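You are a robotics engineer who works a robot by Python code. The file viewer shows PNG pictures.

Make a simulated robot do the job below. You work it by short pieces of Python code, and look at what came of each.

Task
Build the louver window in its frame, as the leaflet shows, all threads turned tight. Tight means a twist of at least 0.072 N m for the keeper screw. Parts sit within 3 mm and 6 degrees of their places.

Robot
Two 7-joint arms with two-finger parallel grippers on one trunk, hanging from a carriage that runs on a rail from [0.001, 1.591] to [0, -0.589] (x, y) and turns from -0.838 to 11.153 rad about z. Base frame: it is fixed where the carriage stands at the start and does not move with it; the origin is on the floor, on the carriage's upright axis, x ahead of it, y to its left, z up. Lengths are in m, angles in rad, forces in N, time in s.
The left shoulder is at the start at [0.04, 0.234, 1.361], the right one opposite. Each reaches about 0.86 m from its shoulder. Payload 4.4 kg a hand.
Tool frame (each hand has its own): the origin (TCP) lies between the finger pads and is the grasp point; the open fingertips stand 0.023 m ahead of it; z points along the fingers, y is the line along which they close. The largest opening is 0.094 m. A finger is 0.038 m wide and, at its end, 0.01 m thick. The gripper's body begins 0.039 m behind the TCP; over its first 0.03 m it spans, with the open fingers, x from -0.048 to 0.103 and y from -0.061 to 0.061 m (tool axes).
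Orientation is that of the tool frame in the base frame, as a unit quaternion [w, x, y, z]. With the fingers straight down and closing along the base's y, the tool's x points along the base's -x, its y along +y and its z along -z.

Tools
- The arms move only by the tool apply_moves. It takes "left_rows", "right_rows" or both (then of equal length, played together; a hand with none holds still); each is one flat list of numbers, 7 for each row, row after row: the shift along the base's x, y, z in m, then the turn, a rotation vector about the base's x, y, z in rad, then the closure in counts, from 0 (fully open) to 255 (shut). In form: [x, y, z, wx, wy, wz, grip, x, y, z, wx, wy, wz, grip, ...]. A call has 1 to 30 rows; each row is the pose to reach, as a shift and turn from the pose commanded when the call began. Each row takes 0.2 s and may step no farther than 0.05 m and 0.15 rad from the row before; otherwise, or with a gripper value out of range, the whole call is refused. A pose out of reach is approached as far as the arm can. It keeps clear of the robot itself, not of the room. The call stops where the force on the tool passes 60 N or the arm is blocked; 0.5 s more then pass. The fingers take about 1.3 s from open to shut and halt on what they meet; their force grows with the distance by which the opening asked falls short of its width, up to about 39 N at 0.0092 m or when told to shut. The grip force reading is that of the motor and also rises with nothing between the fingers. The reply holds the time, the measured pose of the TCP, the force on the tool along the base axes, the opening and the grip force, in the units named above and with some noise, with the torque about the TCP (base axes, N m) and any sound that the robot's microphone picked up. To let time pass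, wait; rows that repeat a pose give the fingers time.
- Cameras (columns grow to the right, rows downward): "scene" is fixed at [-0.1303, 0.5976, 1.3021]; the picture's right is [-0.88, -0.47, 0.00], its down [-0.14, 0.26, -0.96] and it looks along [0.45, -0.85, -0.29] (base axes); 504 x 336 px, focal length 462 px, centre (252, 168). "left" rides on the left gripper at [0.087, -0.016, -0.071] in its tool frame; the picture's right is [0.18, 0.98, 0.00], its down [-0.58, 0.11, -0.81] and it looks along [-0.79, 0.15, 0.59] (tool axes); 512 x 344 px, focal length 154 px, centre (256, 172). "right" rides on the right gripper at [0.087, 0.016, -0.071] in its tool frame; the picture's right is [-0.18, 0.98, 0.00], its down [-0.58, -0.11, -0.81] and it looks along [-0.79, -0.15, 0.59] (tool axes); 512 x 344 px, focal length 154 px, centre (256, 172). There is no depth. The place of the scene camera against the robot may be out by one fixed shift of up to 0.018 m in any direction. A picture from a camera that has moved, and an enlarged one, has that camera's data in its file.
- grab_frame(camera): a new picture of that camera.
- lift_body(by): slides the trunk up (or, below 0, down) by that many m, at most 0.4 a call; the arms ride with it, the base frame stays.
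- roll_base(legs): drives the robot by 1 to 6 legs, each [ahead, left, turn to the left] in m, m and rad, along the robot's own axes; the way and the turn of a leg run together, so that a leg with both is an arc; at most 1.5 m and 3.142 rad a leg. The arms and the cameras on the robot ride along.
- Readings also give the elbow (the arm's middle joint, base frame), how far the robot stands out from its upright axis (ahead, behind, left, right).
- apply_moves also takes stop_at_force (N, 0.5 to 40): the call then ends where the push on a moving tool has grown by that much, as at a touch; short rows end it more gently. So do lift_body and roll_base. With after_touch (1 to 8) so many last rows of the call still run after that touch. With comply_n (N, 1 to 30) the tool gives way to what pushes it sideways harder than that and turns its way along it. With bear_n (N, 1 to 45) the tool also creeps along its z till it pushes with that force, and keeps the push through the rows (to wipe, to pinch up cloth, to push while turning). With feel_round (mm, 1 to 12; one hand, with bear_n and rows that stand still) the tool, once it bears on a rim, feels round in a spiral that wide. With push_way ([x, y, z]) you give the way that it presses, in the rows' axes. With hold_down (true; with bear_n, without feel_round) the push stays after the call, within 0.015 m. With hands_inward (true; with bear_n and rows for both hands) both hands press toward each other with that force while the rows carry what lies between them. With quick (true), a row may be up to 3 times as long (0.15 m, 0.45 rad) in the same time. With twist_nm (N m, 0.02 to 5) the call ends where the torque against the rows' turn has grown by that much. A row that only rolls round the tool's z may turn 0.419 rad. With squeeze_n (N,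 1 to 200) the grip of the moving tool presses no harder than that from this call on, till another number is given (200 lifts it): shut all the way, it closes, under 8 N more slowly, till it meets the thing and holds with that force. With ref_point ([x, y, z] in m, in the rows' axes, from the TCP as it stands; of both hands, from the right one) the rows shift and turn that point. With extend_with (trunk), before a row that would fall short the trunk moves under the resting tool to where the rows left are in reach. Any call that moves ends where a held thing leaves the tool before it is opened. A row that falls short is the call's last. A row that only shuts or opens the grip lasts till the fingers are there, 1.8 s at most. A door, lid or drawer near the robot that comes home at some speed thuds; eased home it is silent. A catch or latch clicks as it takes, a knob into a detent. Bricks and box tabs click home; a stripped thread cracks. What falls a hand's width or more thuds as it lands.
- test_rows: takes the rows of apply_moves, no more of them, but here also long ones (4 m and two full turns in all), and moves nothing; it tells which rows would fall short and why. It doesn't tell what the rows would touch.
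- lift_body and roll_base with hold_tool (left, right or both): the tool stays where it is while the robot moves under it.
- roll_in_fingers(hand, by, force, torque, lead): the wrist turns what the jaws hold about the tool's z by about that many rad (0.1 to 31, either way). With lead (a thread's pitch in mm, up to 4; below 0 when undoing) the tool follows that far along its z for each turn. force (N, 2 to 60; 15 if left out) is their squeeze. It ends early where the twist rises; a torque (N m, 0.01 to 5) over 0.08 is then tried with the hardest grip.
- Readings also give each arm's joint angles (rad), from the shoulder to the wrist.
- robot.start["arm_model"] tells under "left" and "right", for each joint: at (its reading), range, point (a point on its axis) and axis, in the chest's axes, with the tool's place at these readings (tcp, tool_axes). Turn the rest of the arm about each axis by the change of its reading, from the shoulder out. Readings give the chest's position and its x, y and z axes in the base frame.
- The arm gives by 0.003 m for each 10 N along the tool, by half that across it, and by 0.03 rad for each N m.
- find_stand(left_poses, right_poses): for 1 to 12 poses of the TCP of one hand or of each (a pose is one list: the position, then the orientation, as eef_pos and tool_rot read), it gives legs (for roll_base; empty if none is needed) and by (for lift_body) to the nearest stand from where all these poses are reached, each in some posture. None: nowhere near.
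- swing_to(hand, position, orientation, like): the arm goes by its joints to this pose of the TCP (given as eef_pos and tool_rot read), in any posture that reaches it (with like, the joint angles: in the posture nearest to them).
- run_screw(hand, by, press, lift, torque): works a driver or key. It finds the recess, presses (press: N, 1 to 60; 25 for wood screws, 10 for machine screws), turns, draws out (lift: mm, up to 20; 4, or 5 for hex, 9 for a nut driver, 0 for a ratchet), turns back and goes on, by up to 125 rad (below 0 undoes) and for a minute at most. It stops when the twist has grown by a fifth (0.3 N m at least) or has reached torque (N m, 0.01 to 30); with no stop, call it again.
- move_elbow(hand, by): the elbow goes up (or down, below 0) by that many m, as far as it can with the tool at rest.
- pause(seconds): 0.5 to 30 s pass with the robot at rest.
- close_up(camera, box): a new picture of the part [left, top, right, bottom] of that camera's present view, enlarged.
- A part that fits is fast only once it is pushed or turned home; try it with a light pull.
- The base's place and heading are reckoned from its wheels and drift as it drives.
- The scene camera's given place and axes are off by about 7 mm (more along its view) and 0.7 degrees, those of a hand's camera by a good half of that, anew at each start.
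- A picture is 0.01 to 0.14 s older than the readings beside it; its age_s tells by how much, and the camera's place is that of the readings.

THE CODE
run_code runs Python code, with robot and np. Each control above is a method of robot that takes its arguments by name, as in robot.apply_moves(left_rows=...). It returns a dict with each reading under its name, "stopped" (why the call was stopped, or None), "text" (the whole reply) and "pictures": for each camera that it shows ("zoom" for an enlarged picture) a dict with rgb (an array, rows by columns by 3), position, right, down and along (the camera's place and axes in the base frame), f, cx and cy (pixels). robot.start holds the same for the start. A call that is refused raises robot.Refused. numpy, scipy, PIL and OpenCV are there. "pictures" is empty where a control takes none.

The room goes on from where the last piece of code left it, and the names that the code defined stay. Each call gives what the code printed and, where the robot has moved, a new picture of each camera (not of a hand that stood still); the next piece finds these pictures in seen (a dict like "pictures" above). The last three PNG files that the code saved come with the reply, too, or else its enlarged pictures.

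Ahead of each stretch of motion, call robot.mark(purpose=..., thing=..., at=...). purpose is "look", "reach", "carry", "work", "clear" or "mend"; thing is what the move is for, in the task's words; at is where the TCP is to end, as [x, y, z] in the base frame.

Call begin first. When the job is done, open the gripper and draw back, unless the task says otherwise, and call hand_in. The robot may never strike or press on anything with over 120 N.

Request:
begin()

```text
The code runs in /workdir/runs/start0.
time_s: 0.0
left_eef_pos: [0.4937, -0.0378, 1.1017]
left_tool_rot: [0.0, 0.0, 1.0, 0.0]
left_force: [0.8, -0.8, -0.6]
left_ft_torque: [0.01, 0.0, -0.03]
left_finger_gap: 0.0939
left_gripper_force: 0.1
left_joint angles: [0.909, 0.058, -0.967, 1.58, 0.833, -2.011, 1.14]
left_elbow: [0.3478, 0.2323, 1.1444]
right_eef_pos: [0.2848, -0.3477, 1.1176]
right_tool_rot: [-0.001, -0.001, 1.0, -0.001]
right_force: [0.1, 0.2, 0.1]
right_ft_torque: [-0.02, 0.0, 0.03]
right_finger_gap: 0.0941
right_gripper_force: 0.1
right_joint angles: [0.197, 1.415, -0.456, 2.508, 1.274, -1.545, 0.99]
right_elbow: [0.0807, -0.6014, 1.2987]
trunk travel left (down, up): [-0.578, 0.192]
robot x, y, heading: [0.0011, -0.0003, -0.001]
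stands out: [0.546, 0.094, 0.308, 0.677]
chest position: [0.0004, 0.0004, 1.3615]
chest axes: [[1.0, 0.0, 0.0], [0.0, 1.0, 0.0], [0.0, 0.0, 1.0]]
at 0 s; pictures: scene, right, left
```

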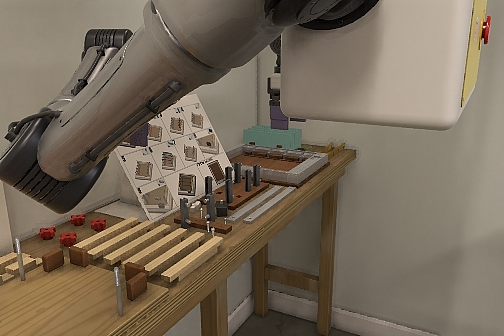

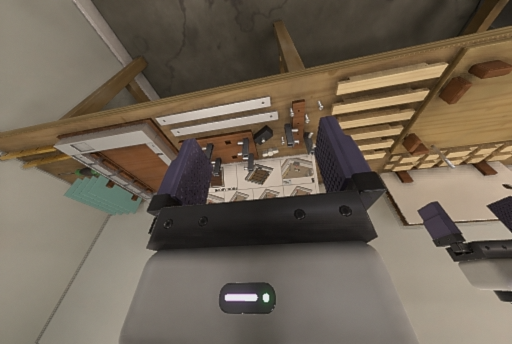

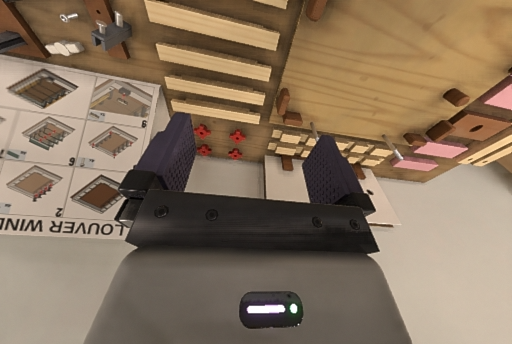

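```python
from PIL import Image
import json
print(robot.start.keys())
print(robot.start['arm_model'])
def sv(p,name,scale=1):
    im=Image.fromarray(np.asarray(p['rgb']).astype(np.uint8))
    if scale!=1: im=im.resize((int(im.width*scale),int(im.height*scale)),Image.LANCZOS)
    im.save(name)
for k,p in robot.start['pictures'].items():
    print(k,{a:b for a,b in p.items() if a!='rgb'})
r=robot.close_up(camera='scene',box=[110,90,240,220]); p=r['pictures']['zoom']; print(p['rgb'].shape, r['text']); sv(p,'a.png')
r=robot.close_up(camera='scene',box=[160,115,360,250]); sv(r['pictures']['zoom'],'b.png')
r=robot.close_up(camera='left',box=[0,50,180,250]); sv(r['pictures']['zoom'],'c.png')
```

```text
dict_keys(['stopped', 'text', 'time_s', 'left_eef_pos', 'left_tool_rot', 'left_force', 'left_ft_torque', 'left_finger_gap', 'left_gripper_force', 'left_joint angles', 'left_elbow', 'right_eef_pos', 'right_tool_rot', 'right_force', 'right_ft_torque', 'right_finger_gap', 'right_gripper_force', 'right_joint angles', 'right_elbow', 'trunk travel left (down, up)', 'robot x, y, heading', 'stands out', 'chest position', 'chest axes', 'pictures', 'arm_model'])
{'left': {'at': [0.90914, 0.05725, -0.96639, 1.58022, 0.83217, -2.0101, 1.139], 'range': [[-1.15192, 2.96706], [-0.40143, 2.56563], [-2.56563, 2.56563], [0.03491, 2.51327], [-2.86234, 2.86234], [-2.00713, 2.00713], [-3.00197, 3.00197]], 'point': [[0.04, 0.1614, 0.0], [0.04, 0.2344, 0.0], [0.1285, 0.2408, -0.0689], [0.3471, 0.2301, -0.2166], [0.4113, 0.146, -0.1914], [0.4951, -0.0359, -0.0973], [0.4951, -0.0359, -0.1523]], 'axis': [[0.0, -1.0, 0.0], [0.6145, 0.0, 0.789], [-0.7877, -0.0572, 0.6134], [-0.4799, -0.5674, -0.6692], [-0.3789, 0.822, -0.4252], [-0.9082, -0.4186, 0.0001], [0.0001, 0.0, 1.0]], 'slides': [False, False, False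, False, False, False, False], 'tcp': [0.4951, -0.0359, -0.2593], 'tool_axes': [[-1.0, -0.0001, 0.0001], [-0.0001, 1.0, 0.0], [-0.0001, 0.0, -1.0]]}, 'right': {'at': [0.19705, 1.41599, -0.4564, 2.50804, 1.27374, -1.54462, 0.98995], 'range': [[-1.15192, 2.96706], [-0.40143, 2.56563], [-2.56563, 2.56563], [0.03491, 2.51327], [-2.86234, 2.86234], [-2.00713, 2.00713], [-3.00197, 3.00197]], 'point': [[0.04, -0.1614, 0.0], [0.04, -0.2343, 0.0], [0.0434, -0.3454, -0.017], [0.0815, -0.6022, -0.0645], [0.1634, -0.5317, -0.0764], [0.2845, -0.3465, -0.0824], [0.2845, -0.3466, -0.1374]], 'axis': [[0.0, -1.0, 0.0], [-0.9807, 0.0, -0.1957], [0.0302, -0.988, -0.1513], [0.2586, -0.1385, 0.956], [0.5473, 0.8365, -0.0269], [0.8368, -0.5475, 0.0006], [0.0001, -0.0009, -1.0]], 'slides': [False, False, False, False, False, False, False], 'tcp': [0.2846, -0.3467, -0.2444], 'tool_axes': [[-1.0, -0.0015, -0.0001], [-0.0015, 1.0, -0.0009], [0.0001, -0.0009, -1.0]]}}
scene {'position': array([-0.1303,  0.5976,  1.3021]), 'right': array([-0.8846, -0.4664,  0.    ]), 'down': array([-0.135 ,  0.256 , -0.9572]), 'along': array([ 0.4464, -0.8467, -0.2894]), 'f': 461.6, 'cx': 252.0, 'cy': 168.0, 'age_s': 0.087}
right {'position': array([ 0.198 , -0.3307,  1.1892]), 'right': array([ 0.1823,  0.9833, -0.001 ]), 'down': array([ 0.5826, -0.1072,  0.8057]), 'along': array([ 0.792 , -0.1475, -0.5924]), 'f': 154.5, 'cx': 256.0, 'cy': 172.0, 'age_s': 0.03}
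left {'position': array([ 0.4078, -0.0517,  1.1733]), 'right': array([-1.835e-01,  9.830e-01,  3.000e-04]), 'down': array([0.582 , 0.1084, 0.806 ]), 'along': array([ 0.7923,  0.148 , -0.592 ]), 'f': 154.5, 'cx': 256.0, 'cy': 172.0, 'age_s': 0.039}
(336, 504, 3) 2.58 times; it has an f, cx and cy of its own
at 0 s; pictures: a.png, b.png, c.png
```

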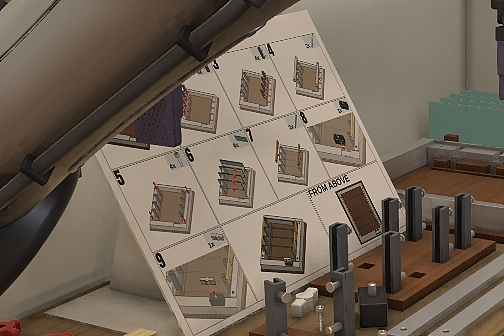

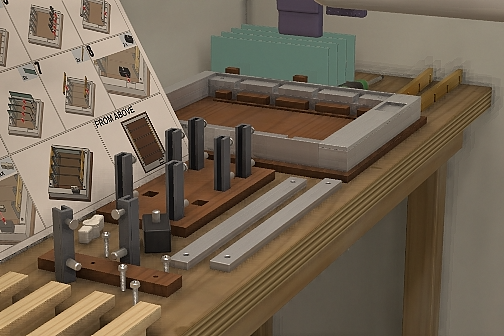

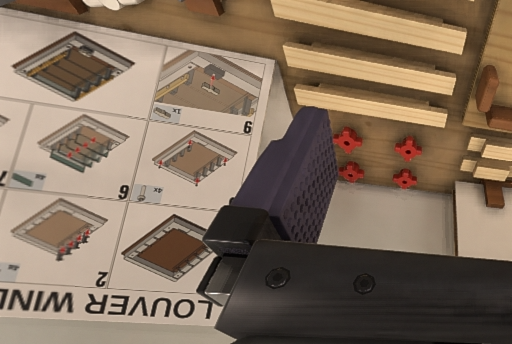

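```python
def cu(cam,box,name,rot=0,scale=2):
    r=robot.close_up(camera=cam,box=box); p=r['pictures']['zoom']
    im=Image.fromarray(np.asarray(p['rgb']).astype(np.uint8))
    if rot: im=im.rotate(rot,expand=True)
    if scale!=1: im=im.resize((int(im.width*scale),int(im.height*scale)),Image.LANCZOS)
    im.save(name); return p
p=cu('left',[0,165,85,222],'a.png',180)
p=cu('left',[55,165,140,222],'b.png',180)
p=cu('left',[0,112,85,169],'c.png',180)
```

```text
at 0 s; pictures: a.png, b.png, c.png
```

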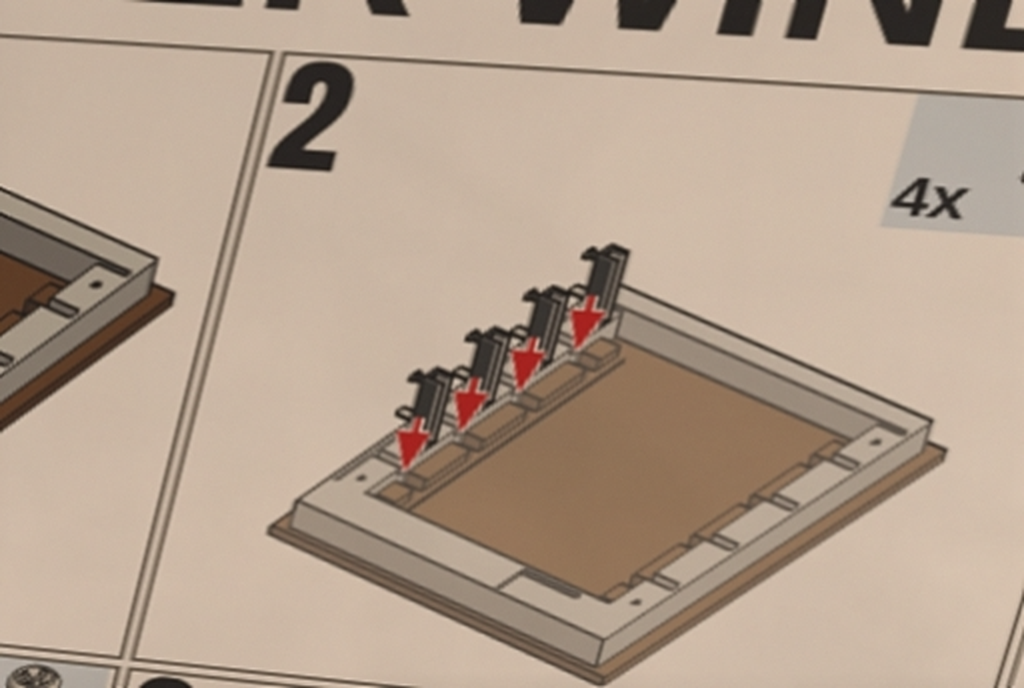

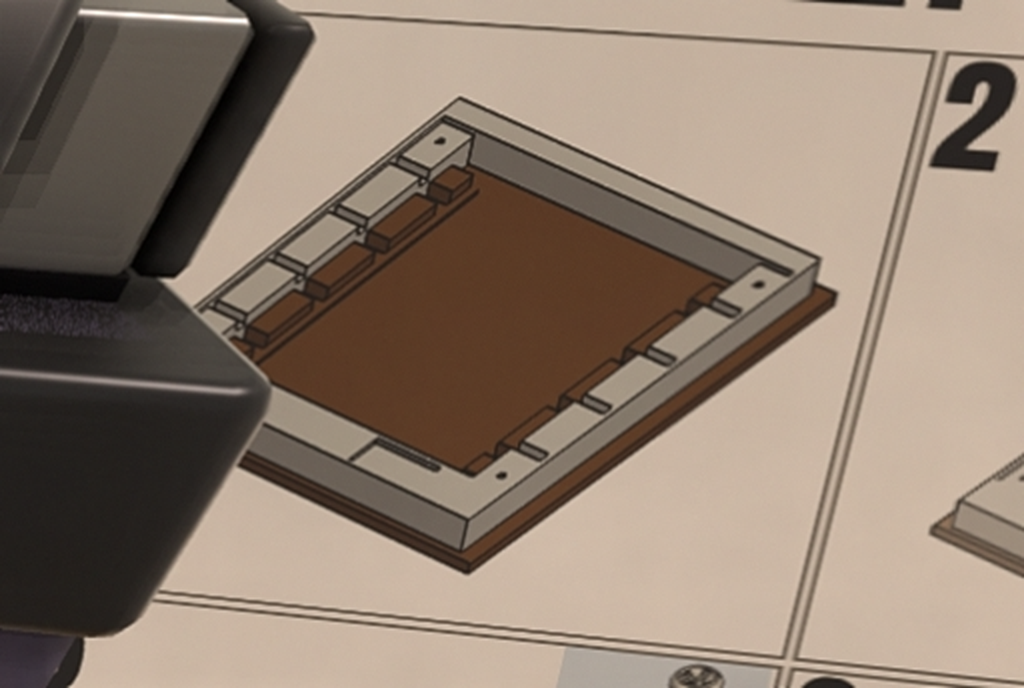

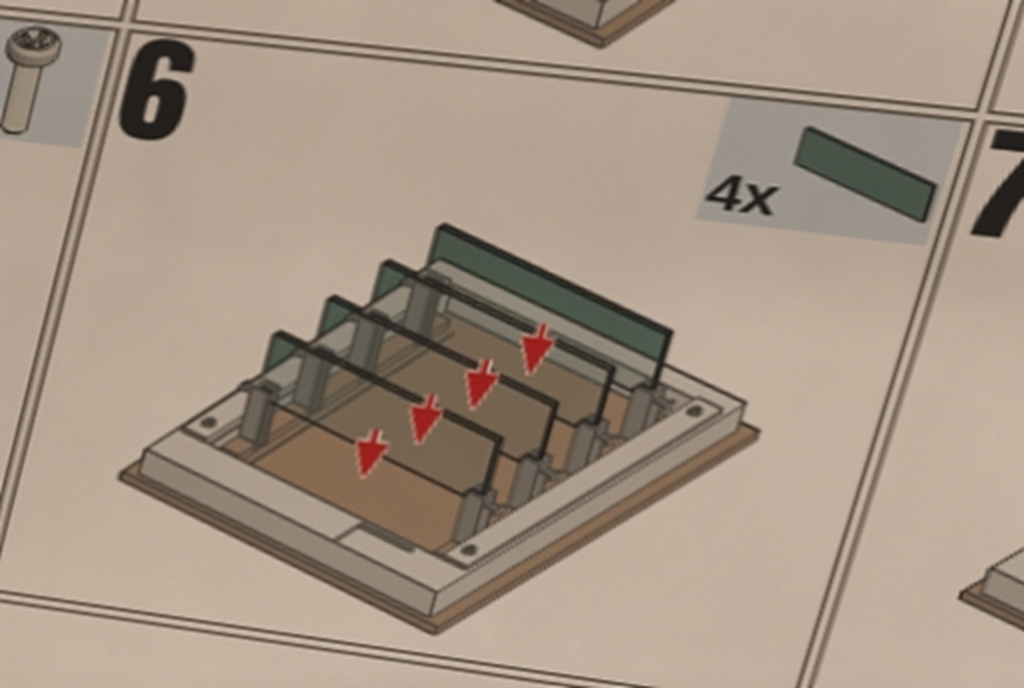

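```python
p=cu('left',[70,112,155,169],'a.png',180)
p=cu('left',[75,70,160,127],'b.png',180)
p=cu('left',[0,60,85,117],'c.png',180)
```

```text
at 0 s; pictures: a.png, b.png, c.png
```

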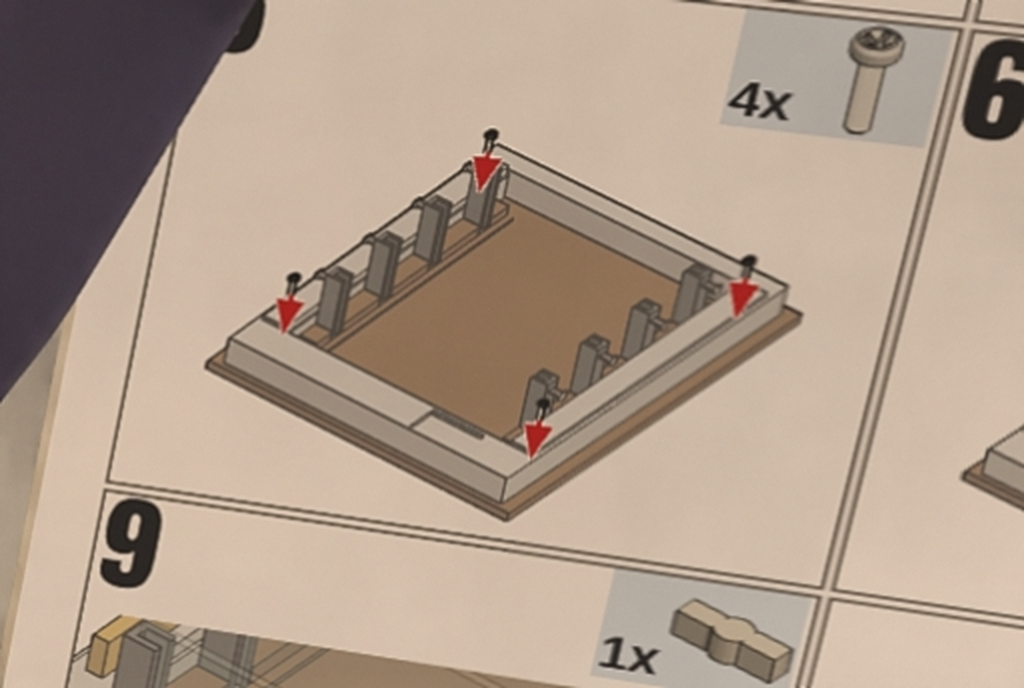

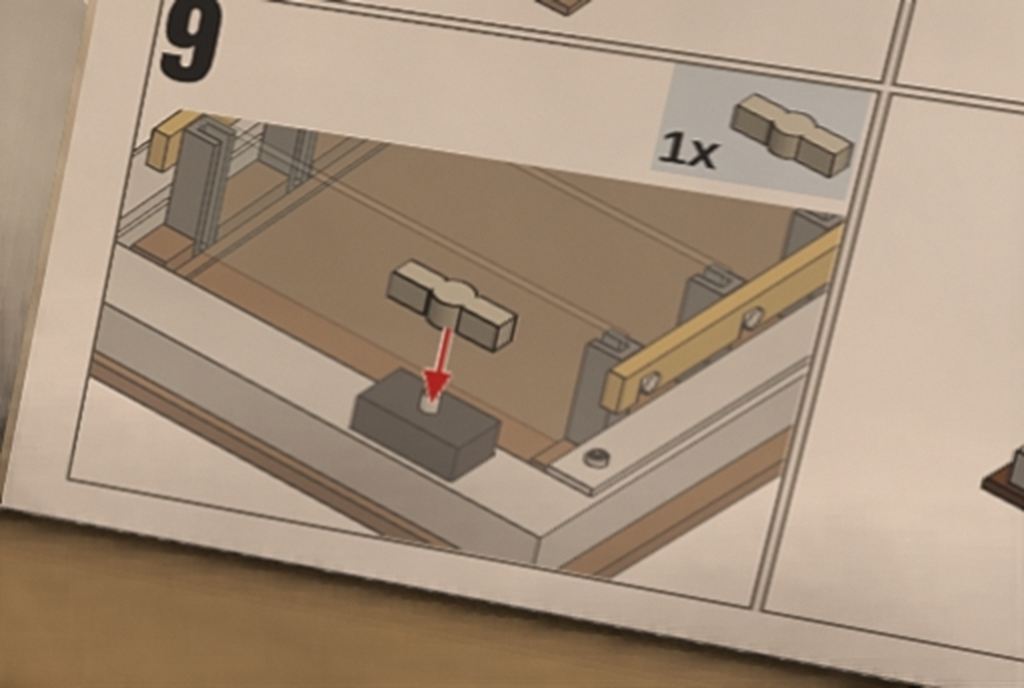

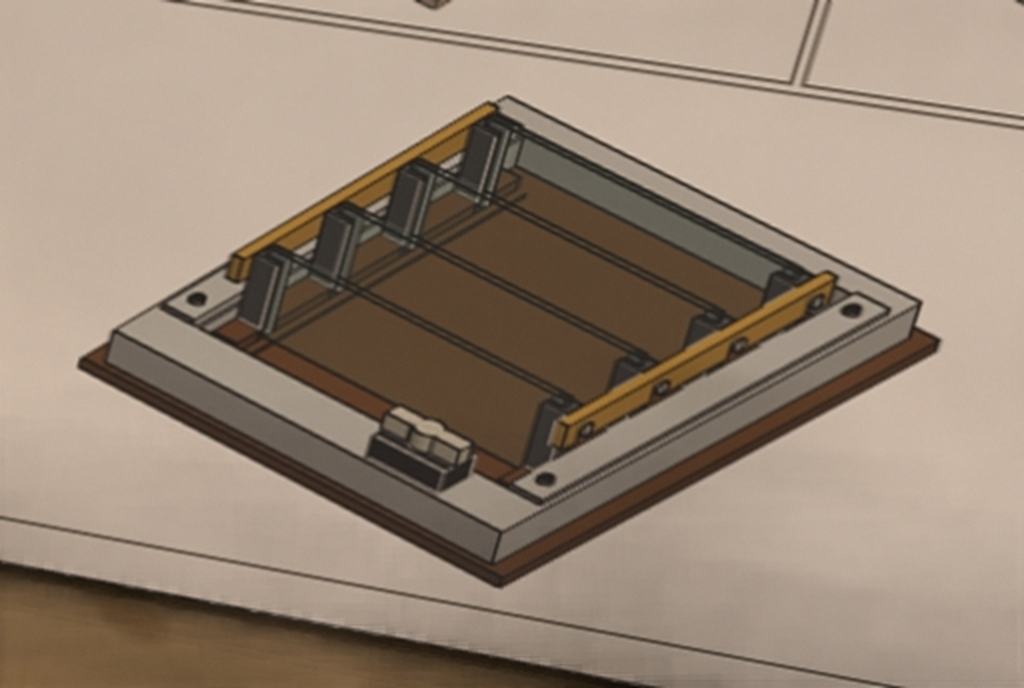

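```python
p=cu('scene',[162,98,222,138],'a.png',0)
p=cu('scene',[162,122,228,166],'b.png',0)
p=cu('scene',[170,152,236,196],'c.png',0)
```

```text
at 0 s; pictures: a.png, b.png, c.png
```

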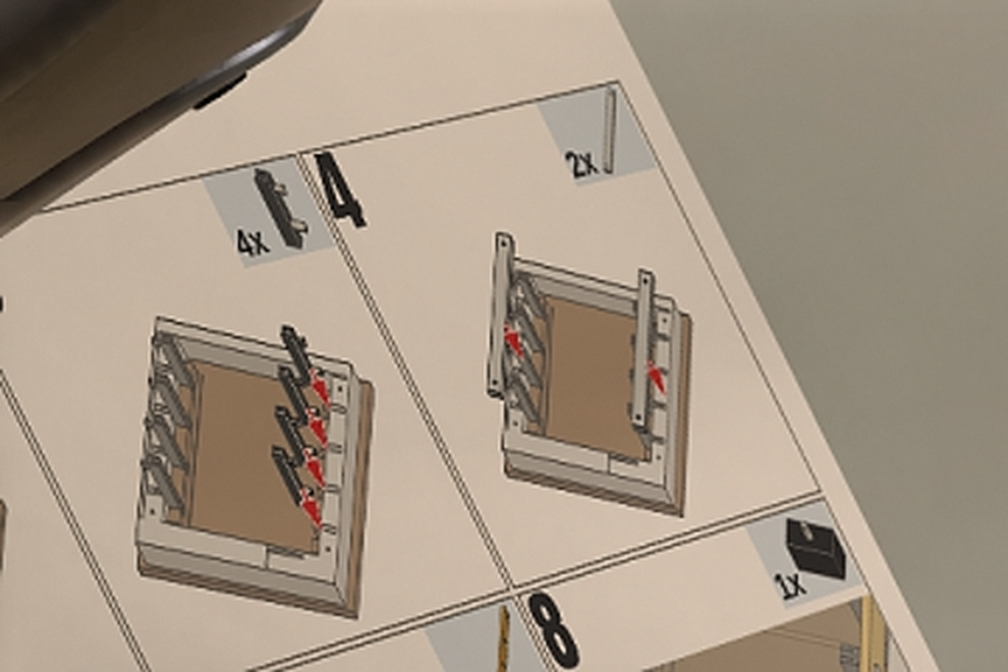

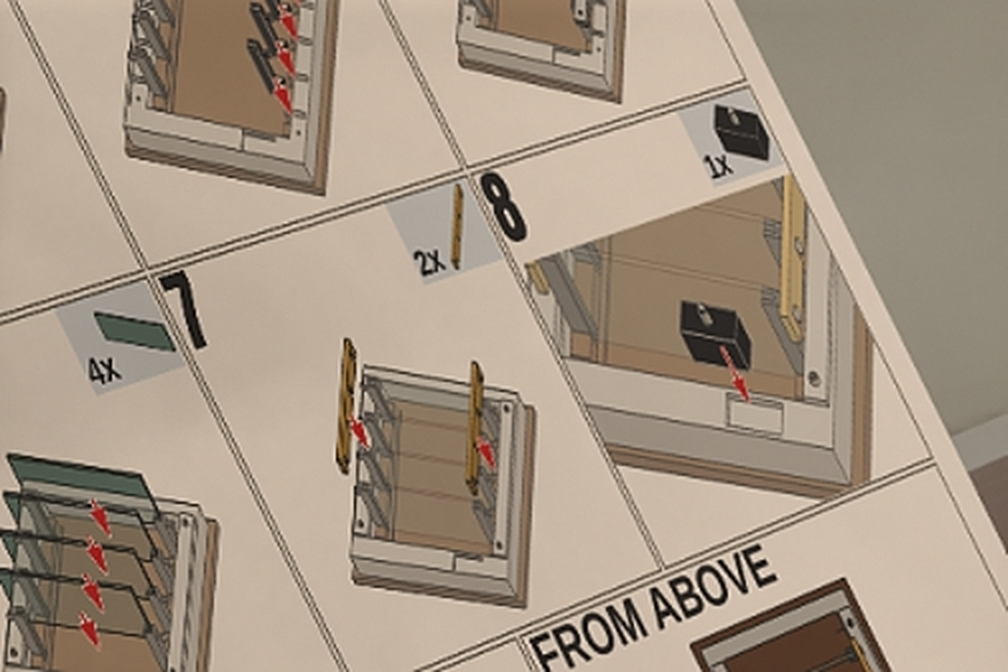

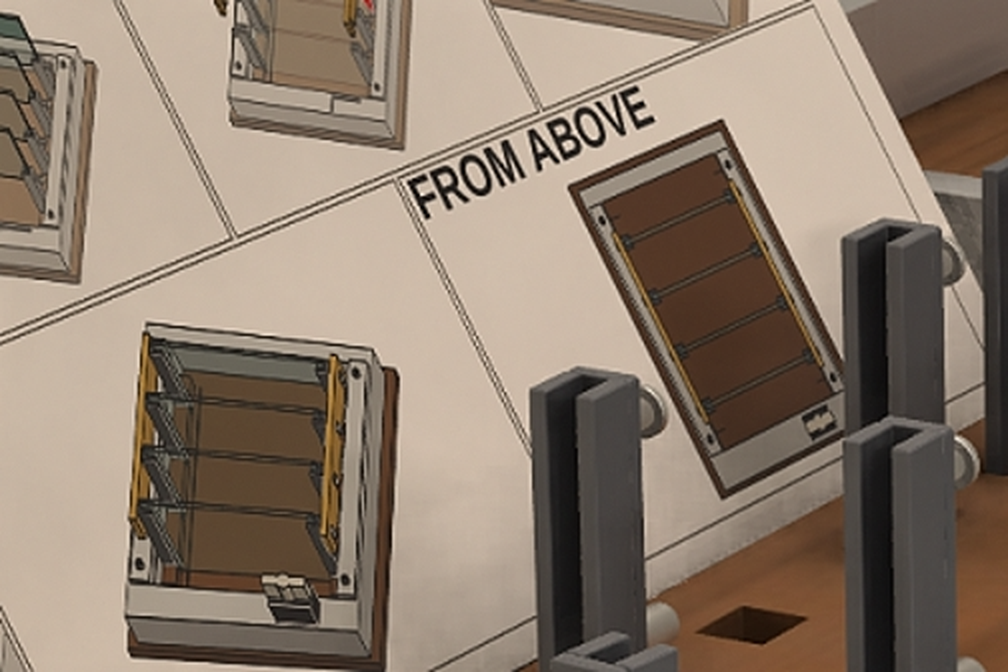

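```python
p=cu('right',[200,140,320,220],'a.png',180)
p=cu('right',[150,85,270,165],'b.png',180)
p=cu('right',[240,85,360,165],'c.png',180)
```

```text
at 0 s; pictures: a.png, b.png, c.png
```

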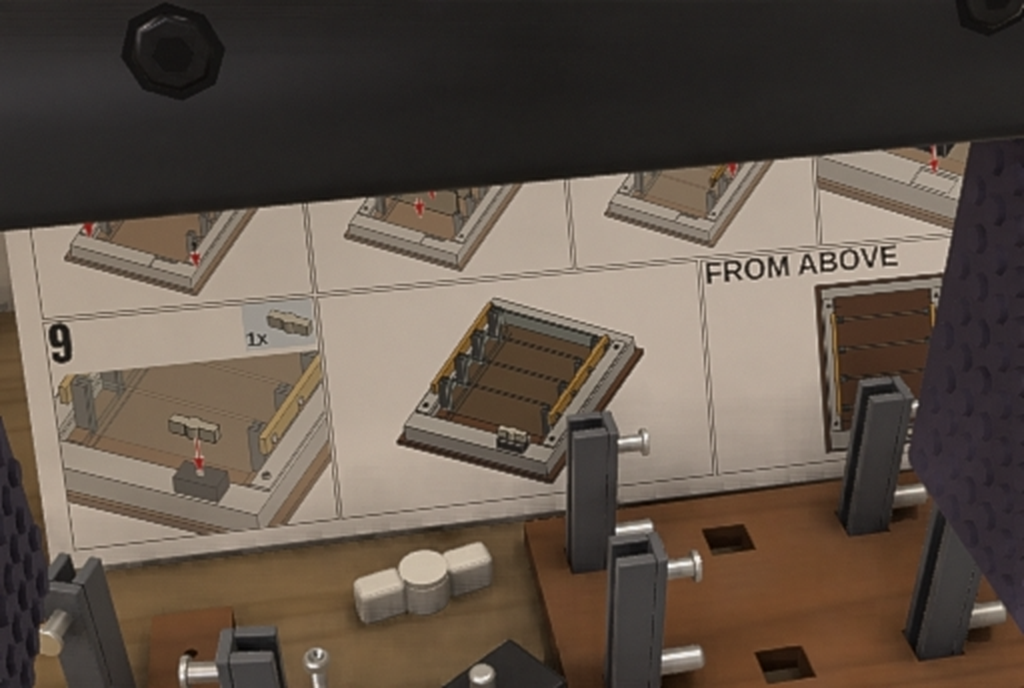

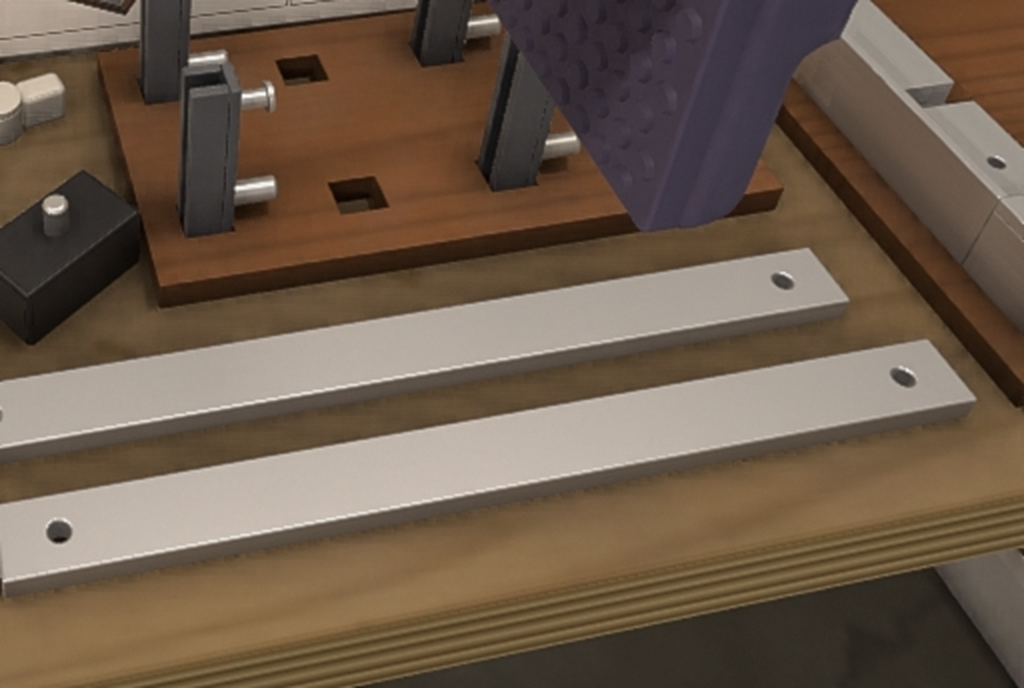

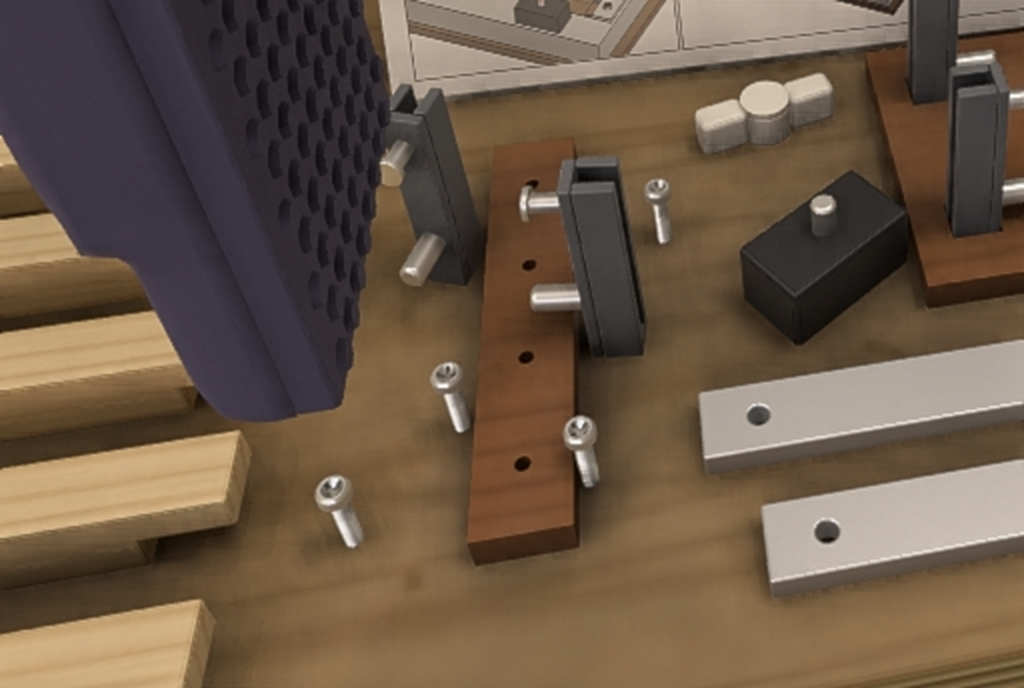

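```python
p=cu('right',[45,110,195,210],'a.png',180)
p=cu('right',[0,130,120,220],'b.png',180)
p=cu('scene',[230,120,360,206],'c.png',0)
```

```text
at 0 s; pictures: a.png, b.png, c.png
```

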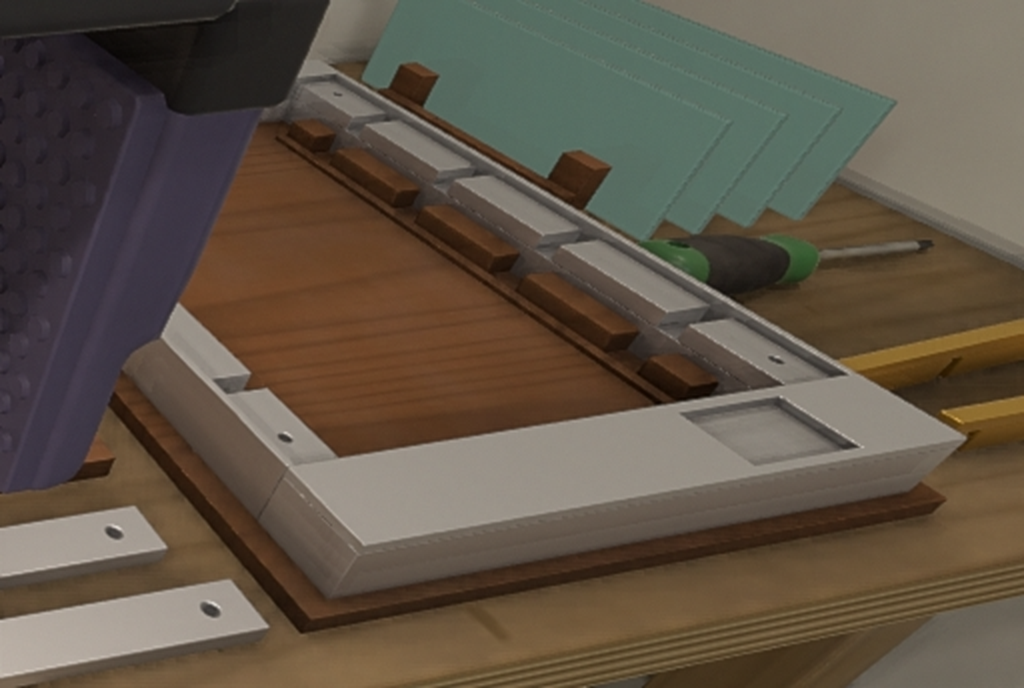

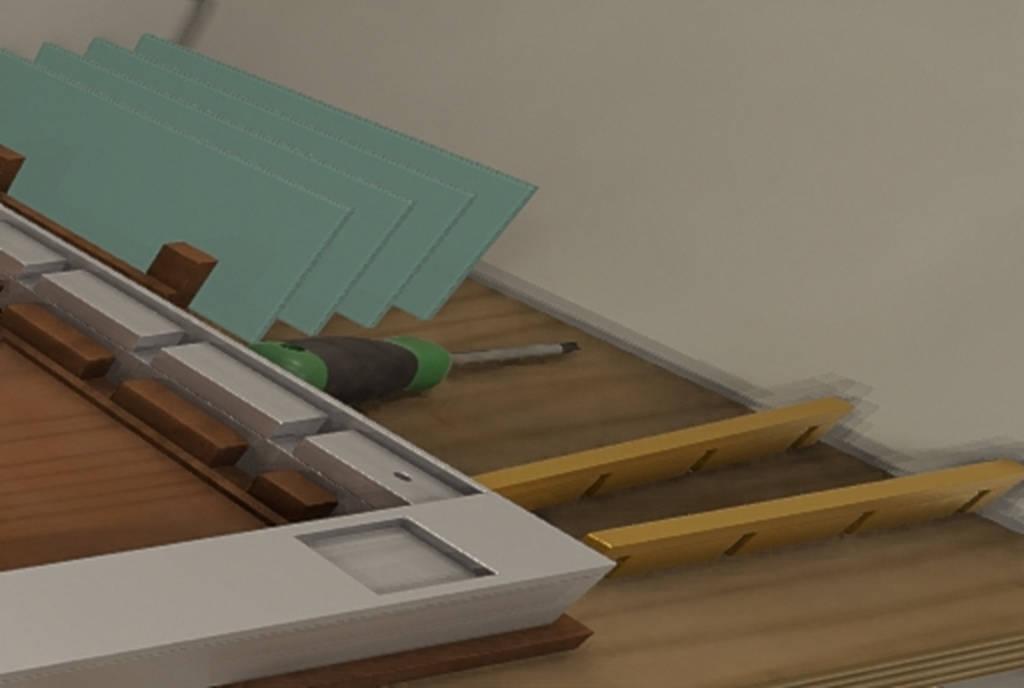

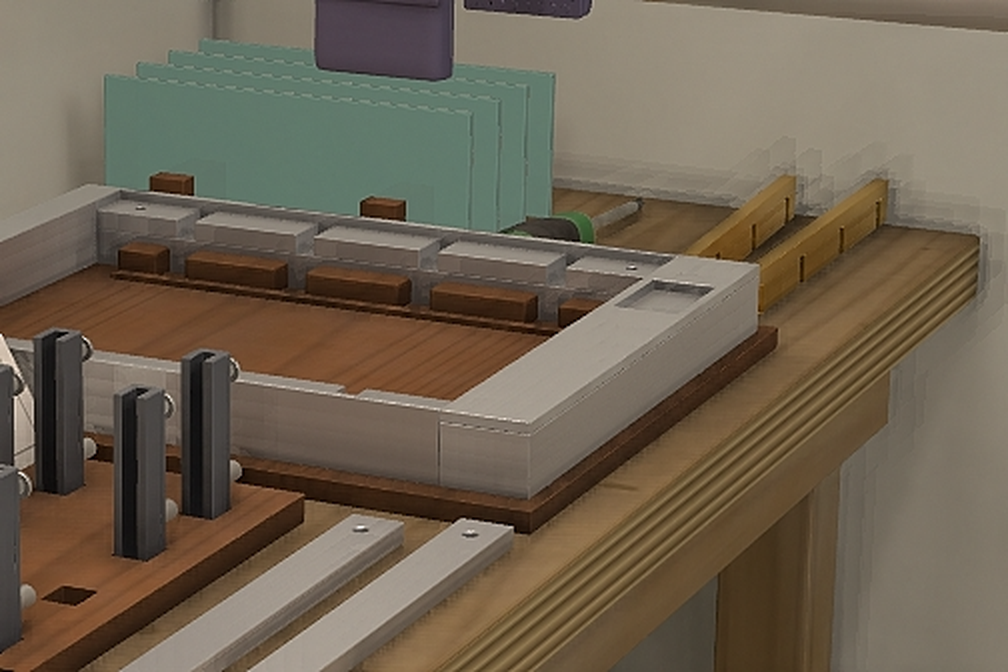

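```python
p=cu('scene',[165,185,249,241],'a.png',0)
p=cu('scene',[195,158,279,214],'b.png',0)
p=cu('scene',[275,125,359,181],'c.png',0)
```

```text
at 0 s; pictures: a.png, b.png, c.png
```

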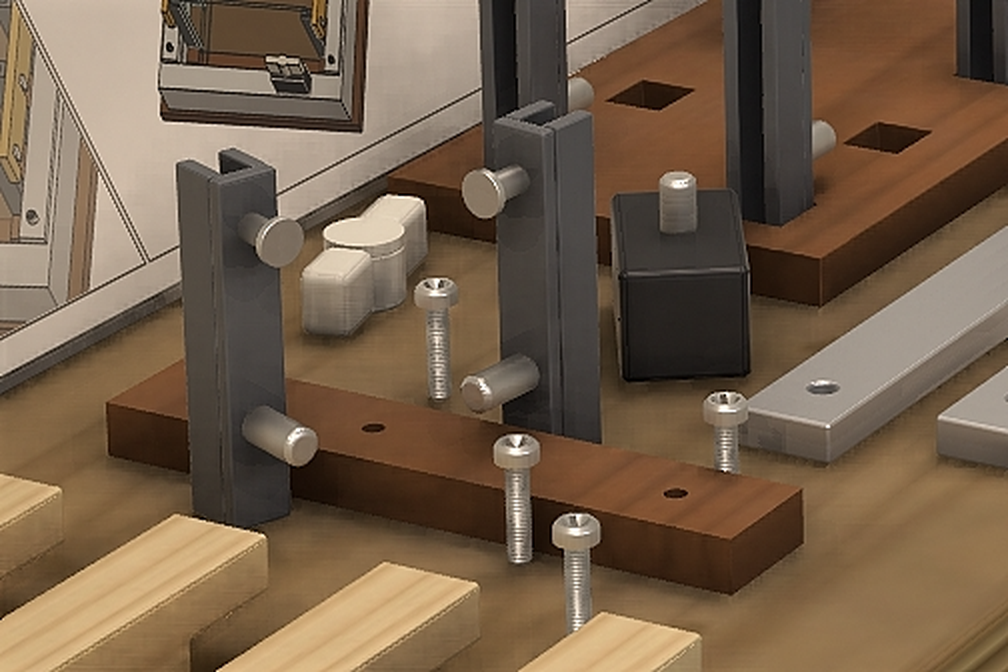

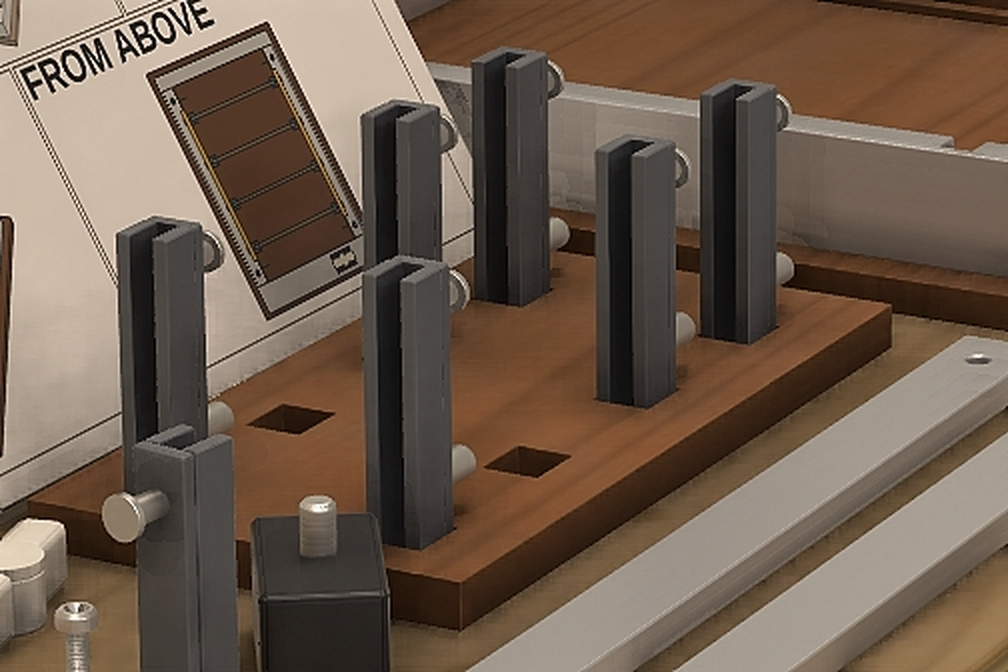

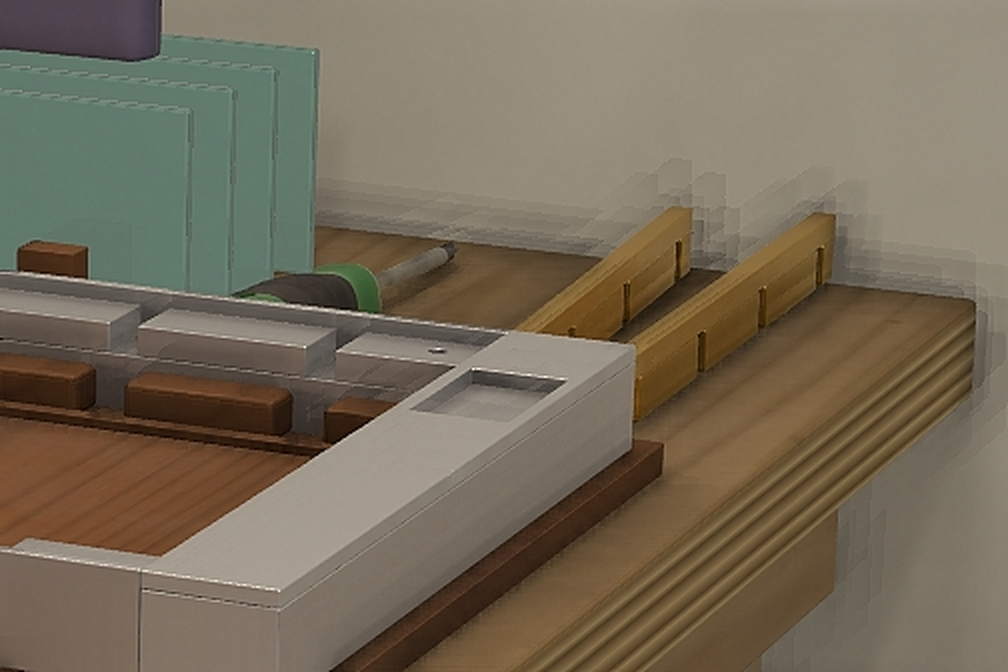

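```python
r=robot.grab_frame(camera='right'); print(r.keys()); print(r['text'])
P=[];A=[]
for i in range(12):
    r=robot.grab_frame(camera='right'); p=r['pictures']['right']; P.append(p['position']); A.append(p['along'])
print(np.array(P)); print(np.array(A))
print([m for m in dir(robot) if not m.startswith('_')])
import os; print(os.listdir('.'))
```

```text
dict_keys(['stopped', 'text', 'taken', 'pictures'])
taken
[[ 0.198  -0.3307  1.1892]
 [ 0.198  -0.3307  1.1892]
 [ 0.198  -0.3307  1.1892]
 [ 0.198  -0.3307  1.1892]
 [ 0.198  -0.3307  1.1892]
 [ 0.198  -0.3307  1.1892]
 [ 0.198  -0.3307  1.1892]
 [ 0.198  -0.3307  1.1892]
 [ 0.198  -0.3307  1.1892]
 [ 0.198  -0.3307  1.1892]
 [ 0.198  -0.3307  1.1892]
 [ 0.198  -0.3307  1.1892]]
[[ 0.792  -0.1475 -0.5924]
 [ 0.792  -0.1475 -0.5924]
 [ 0.792  -0.1475 -0.5924]
 [ 0.792  -0.1475 -0.5924]
 [ 0.792  -0.1475 -0.5924]
 [ 0.792  -0.1475 -0.5924]
 [ 0.792  -0.1475 -0.5924]
 [ 0.792  -0.1475 -0.5924]
 [ 0.792  -0.1475 -0.5924]
 [ 0.792  -0.1475 -0.5924]
 [ 0.792  -0.1475 -0.5924]
 [ 0.792  -0.1475 -0.5924]]
['Refused', 'start']
['now.json', '.link', '.new', 'a.png', '.mark', 'c.png', '.shown', 'printed.txt', 'pics', 'b.png']
at 0 s; pictures: none, as the robot has not moved
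```

```python
import cv2, pickle
from scipy.spatial.transform import Rotation as Rot
from scipy.optimize import least_squares
np.set_printoptions(precision=4,suppress=True,linewidth=160)
V={}   # named views
def mkview(p,rot=0,scale=1):
    h,w=p['rgb'].shape[:2]
    v=dict(pos=np.array(p['position'],float),right=np.array(p['right'],float),down=np.array(p['down'],float),along=np.array(p['along'],float),f=p['f']*scale,cx=p['cx']*scale,cy=p['cy']*scale,w=w*scale,h=h*scale)
    im=Image.fromarray(np.asarray(p['rgb']).astype(np.uint8))
    if scale!=1: im=im.resize((int(w*scale),int(h*scale)),Image.LANCZOS)
    if rot==180:
        im=im.rotate(180); v['right']=-v['right']; v['down']=-v['down']; v['cx']=v['w']-v['cx']; v['cy']=v['h']-v['cy']
    v['im']=im
    return v
def zoom(cam,box,name,rot=0,scale=2,save=None):
    p=robot.close_up(camera=cam,box=[float(b) for b in box])['pictures']['zoom']
    v=mkview(p,rot,scale); v['cam']=cam; V[name]=v
    if save: v['im'].save(save)
    return v
def ray(v,u,w):
    if isinstance(v,str): v=V[v]
    d=v['along']+v['right']*(u-v['cx'])/v['f']+v['down']*(w-v['cy'])/v['f']
    return v['pos'],d/np.linalg.norm(d)
def proj(v,X):
    if isinstance(v,str): v=V[v]
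    d=np.asarray(X,float)-v['pos']; z=d@v['along']
    return np.stack([v['cx']+v['f']*(d@v['right'])/z, v['cy']+v['f']*(d@v['down'])/z],-1)
def onz(v,u,w,z):
    o,d=ray(v,u,w); return o+d*(z-o[2])/d[2]
def tri(*obs):
    A=np.zeros((3,3));b=np.zeros(3);rs=[]
    for v,u,w in obs:
        o,d=ray(v,u,w); M=np.eye(3)-np.outer(d,d); A+=M; b+=M@o; rs.append((o,M))
    X=np.linalg.solve(A,b)
    return X,np.array([np.linalg.norm(M@(X-o)) for o,M in rs])
zoom('right',[240,85,360,165],'r0a',180); zoom('right',[150,85,270,165],'r0b',180); zoom('right',[45,110,195,210],'r0c',180); zoom('right',[0,130,120,220],'r0d',180)
zoom('scene',[165,185,249,241],'s0a'); zoom('scene',[195,158,279,214],'s0b'); zoom('scene',[275,125,359,181],'s0c'); zoom('scene',[230,120,360,206],'s0d')
zoom('left',[30,0,150,80],'l0a',180,save='a.png')
print({k:(v['f'],v['cx'],v['cy']) for k,v in V.items()})
print('screw1',tri(('r0a',333,490),('s0a',576,522)))
print('screw2',tri(('r0a',446,374),('s0a',516,443)))
print('screw3',tri(('r0a',580,430),('s0a',725,400)))
print('screw4',tri(('r0a',657,188),('s0a',436,287)))
print('screw4 foot',tri(('r0a',663,240),('s0a',440,400)))
print('screw2 foot',tri(('r0a',461,428),('s0a',520,561)))
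print('stud',tri(('r0a',823,203),('s0a',677,177)))
print('knob',tri(('r0a',765,97),('s0a',363,231)))
print('strip hole',tri(('r0a',758,413),('s0a',823,386)))
print('strip hole',tri(('r0b',783,280),('s0d',360,528)))
print('strip hole',tri(('r0b',903,376),('s0d',469,534)))
print('frame hole NR',tri(('r0c',776,358),('s0d',631,267)))
print('frame hole FR',tri(('r0c',338,94),('s0d',140,207)))
print('frame corner NL',tri(('r0c',361,547),('s0d',529,423)))
print('frame corner NR',tri(('r0c',965,436),('s0d',758,264)))
print('board corner NL',tri(('r0c',303,631),('s0d',531,533)))
print('glass corner',tri(('r0d',351,209),('s0d',471,112)),tri(('r0d',537,187),('s0d',554,73)),tri(('r0d',146,34),('s0d',201,40)))
print('driver tip',tri(('r0d',578,347),('s0d',641,201)))
print('bar end',tri(('r0d',845,402),('s0d',790,177)),tri(('r0d',1015,464),('s0d',882,180)))
```

```text
{'r0a': (1318.0, 887.4, -57.0), 'r0b': (1318.0, 119.39999999999998, -57.0), 'r0c': (1054.4, -416.4000000000001, 262.0), 'r0d': (1180.8, -933.0, 367.0), 's0a': (5539.0, 1044.0, -204.0), 's0b': (5539.0, 684.0, 120.0), 's0c': (5539.0, -276.0, 516.0), 's0d': (3579.0, 170.6, 374.8), 'l0a': (1318.0, -904.5999999999999, -779.8)}
screw1 (array([ 0.4102, -0.2243,  0.8645]), array([0.0062, 0.0062]))
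screw2 (array([ 0.4409, -0.2507,  0.8649]), array([0.0064, 0.0064]))
screw3 (array([ 0.4157, -0.2883,  0.8648]), array([0.0067, 0.0067]))
screw4 (array([ 0.5011, -0.3126,  0.8654]), array([0.0066, 0.0066]))
screw4 foot (array([ 0.5012, -0.3122,  0.8396]), array([0.0069, 0.0069]))
screw2 foot (array([ 0.4406, -0.2502,  0.8394]), array([0.0064, 0.0064]))
stud (array([ 0.4726, -0.3638,  0.8783]), array([0.0069, 0.0069]))
knob (array([ 0.5475, -0.3525,  0.8562]), array([0.0067, 0.0067]))
strip hole (array([ 0.4221, -0.3371,  0.8487]), array([0.0075, 0.0075]))
strip hole (array([ 0.4235, -0.5931,  0.8478]), array([0.0089, 0.0089]))
strip hole (array([ 0.3858, -0.6108,  0.8451]), array([0.0091, 0.0091]))
frame hole NR (array([ 0.4452, -0.9361,  0.8665]), array([0.0104, 0.0104]))
frame hole FR (array([ 0.6762, -0.8885,  0.8843]), array([0.0096, 0.0096]))
frame corner NL (array([ 0.3798, -0.6539,  0.8788]), array([0.0092, 0.0092]))
frame corner NR (array([ 0.3951, -0.9736,  0.8627]), array([0.0096, 0.0096]))
board corner NL (array([ 0.3756, -0.6475,  0.8354]), array([0.0097, 0.0097]))
glass corner (array([ 0.5506, -0.9937,  0.9229]), array([0.0106, 0.0106])) (array([ 0.5571, -1.1152,  0.9188]), array([0.0116, 0.0116])) (array([ 0.7347, -1.0687,  0.9304]), array([0.0102, 0.0102]))
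driver tip (array([ 0.5425, -1.2114,  0.8265]), array([0.0108, 0.0108]))
bar end (array([ 0.4878, -1.3054,  0.8225]), array([0.0098, 0.0098])) (array([ 0.443 , -1.3387,  0.8168]), array([0.0089, 0.0089]))
at 0 s; pictures: a.png
```

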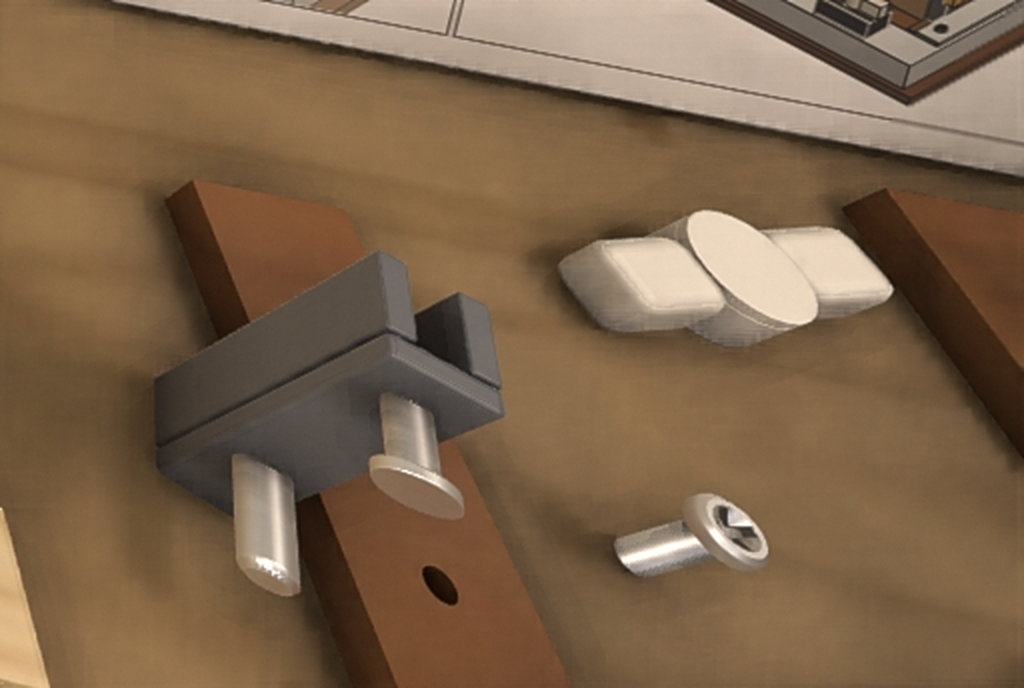

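```python
import time
def mosaic(cam,name,rot=None,k=4,rows=None,cols=None,save=None):
    W,H=(504,336) if cam=='scene' else (512,344)
    if rot is None: rot=0 if cam=='scene' else 180
    tw,th=W//k,H//k
    rows=list(range(k)) if rows is None else list(rows); cols=list(range(k)) if cols is None else list(cols)
    big=np.zeros((H*len(rows),W*len(cols),3),np.uint8); first=None
    for a,i in enumerate(rows):
        for b,j in enumerate(cols):
            p=robot.close_up(camera=cam,box=[j*tw,i*th,(j+1)*tw,(i+1)*th])['pictures']['zoom']
            big[a*H:(a+1)*H,b*W:(b+1)*W]=p['rgb']
            if first is None: first=dict(p)
    first['rgb']=big
    v=mkview(first,rot,1); v['cam']=cam; V[name]=v
    if save: v['im'].save(save)
    return v
t=time.time(); v=mosaic('right','R0',rows=[0,1,2]); print(time.time()-t,v['f'],v['cx'],v['cy'])
mosaic('left','L0',rows=[0,1,2]); mosaic('scene','S0',k=6,rows=[2,3,4],cols=[0,1,2,3,4])
V['R0']['im'].save('a.png'); V['L0']['im'].save('b.png')
robot.close_up(camera='scene',box=[0,0,504,336])
```

```text
2.7930006980895996 617.8 1024.0 344.0
at 0 s; pictures: none, as the robot has not moved
```

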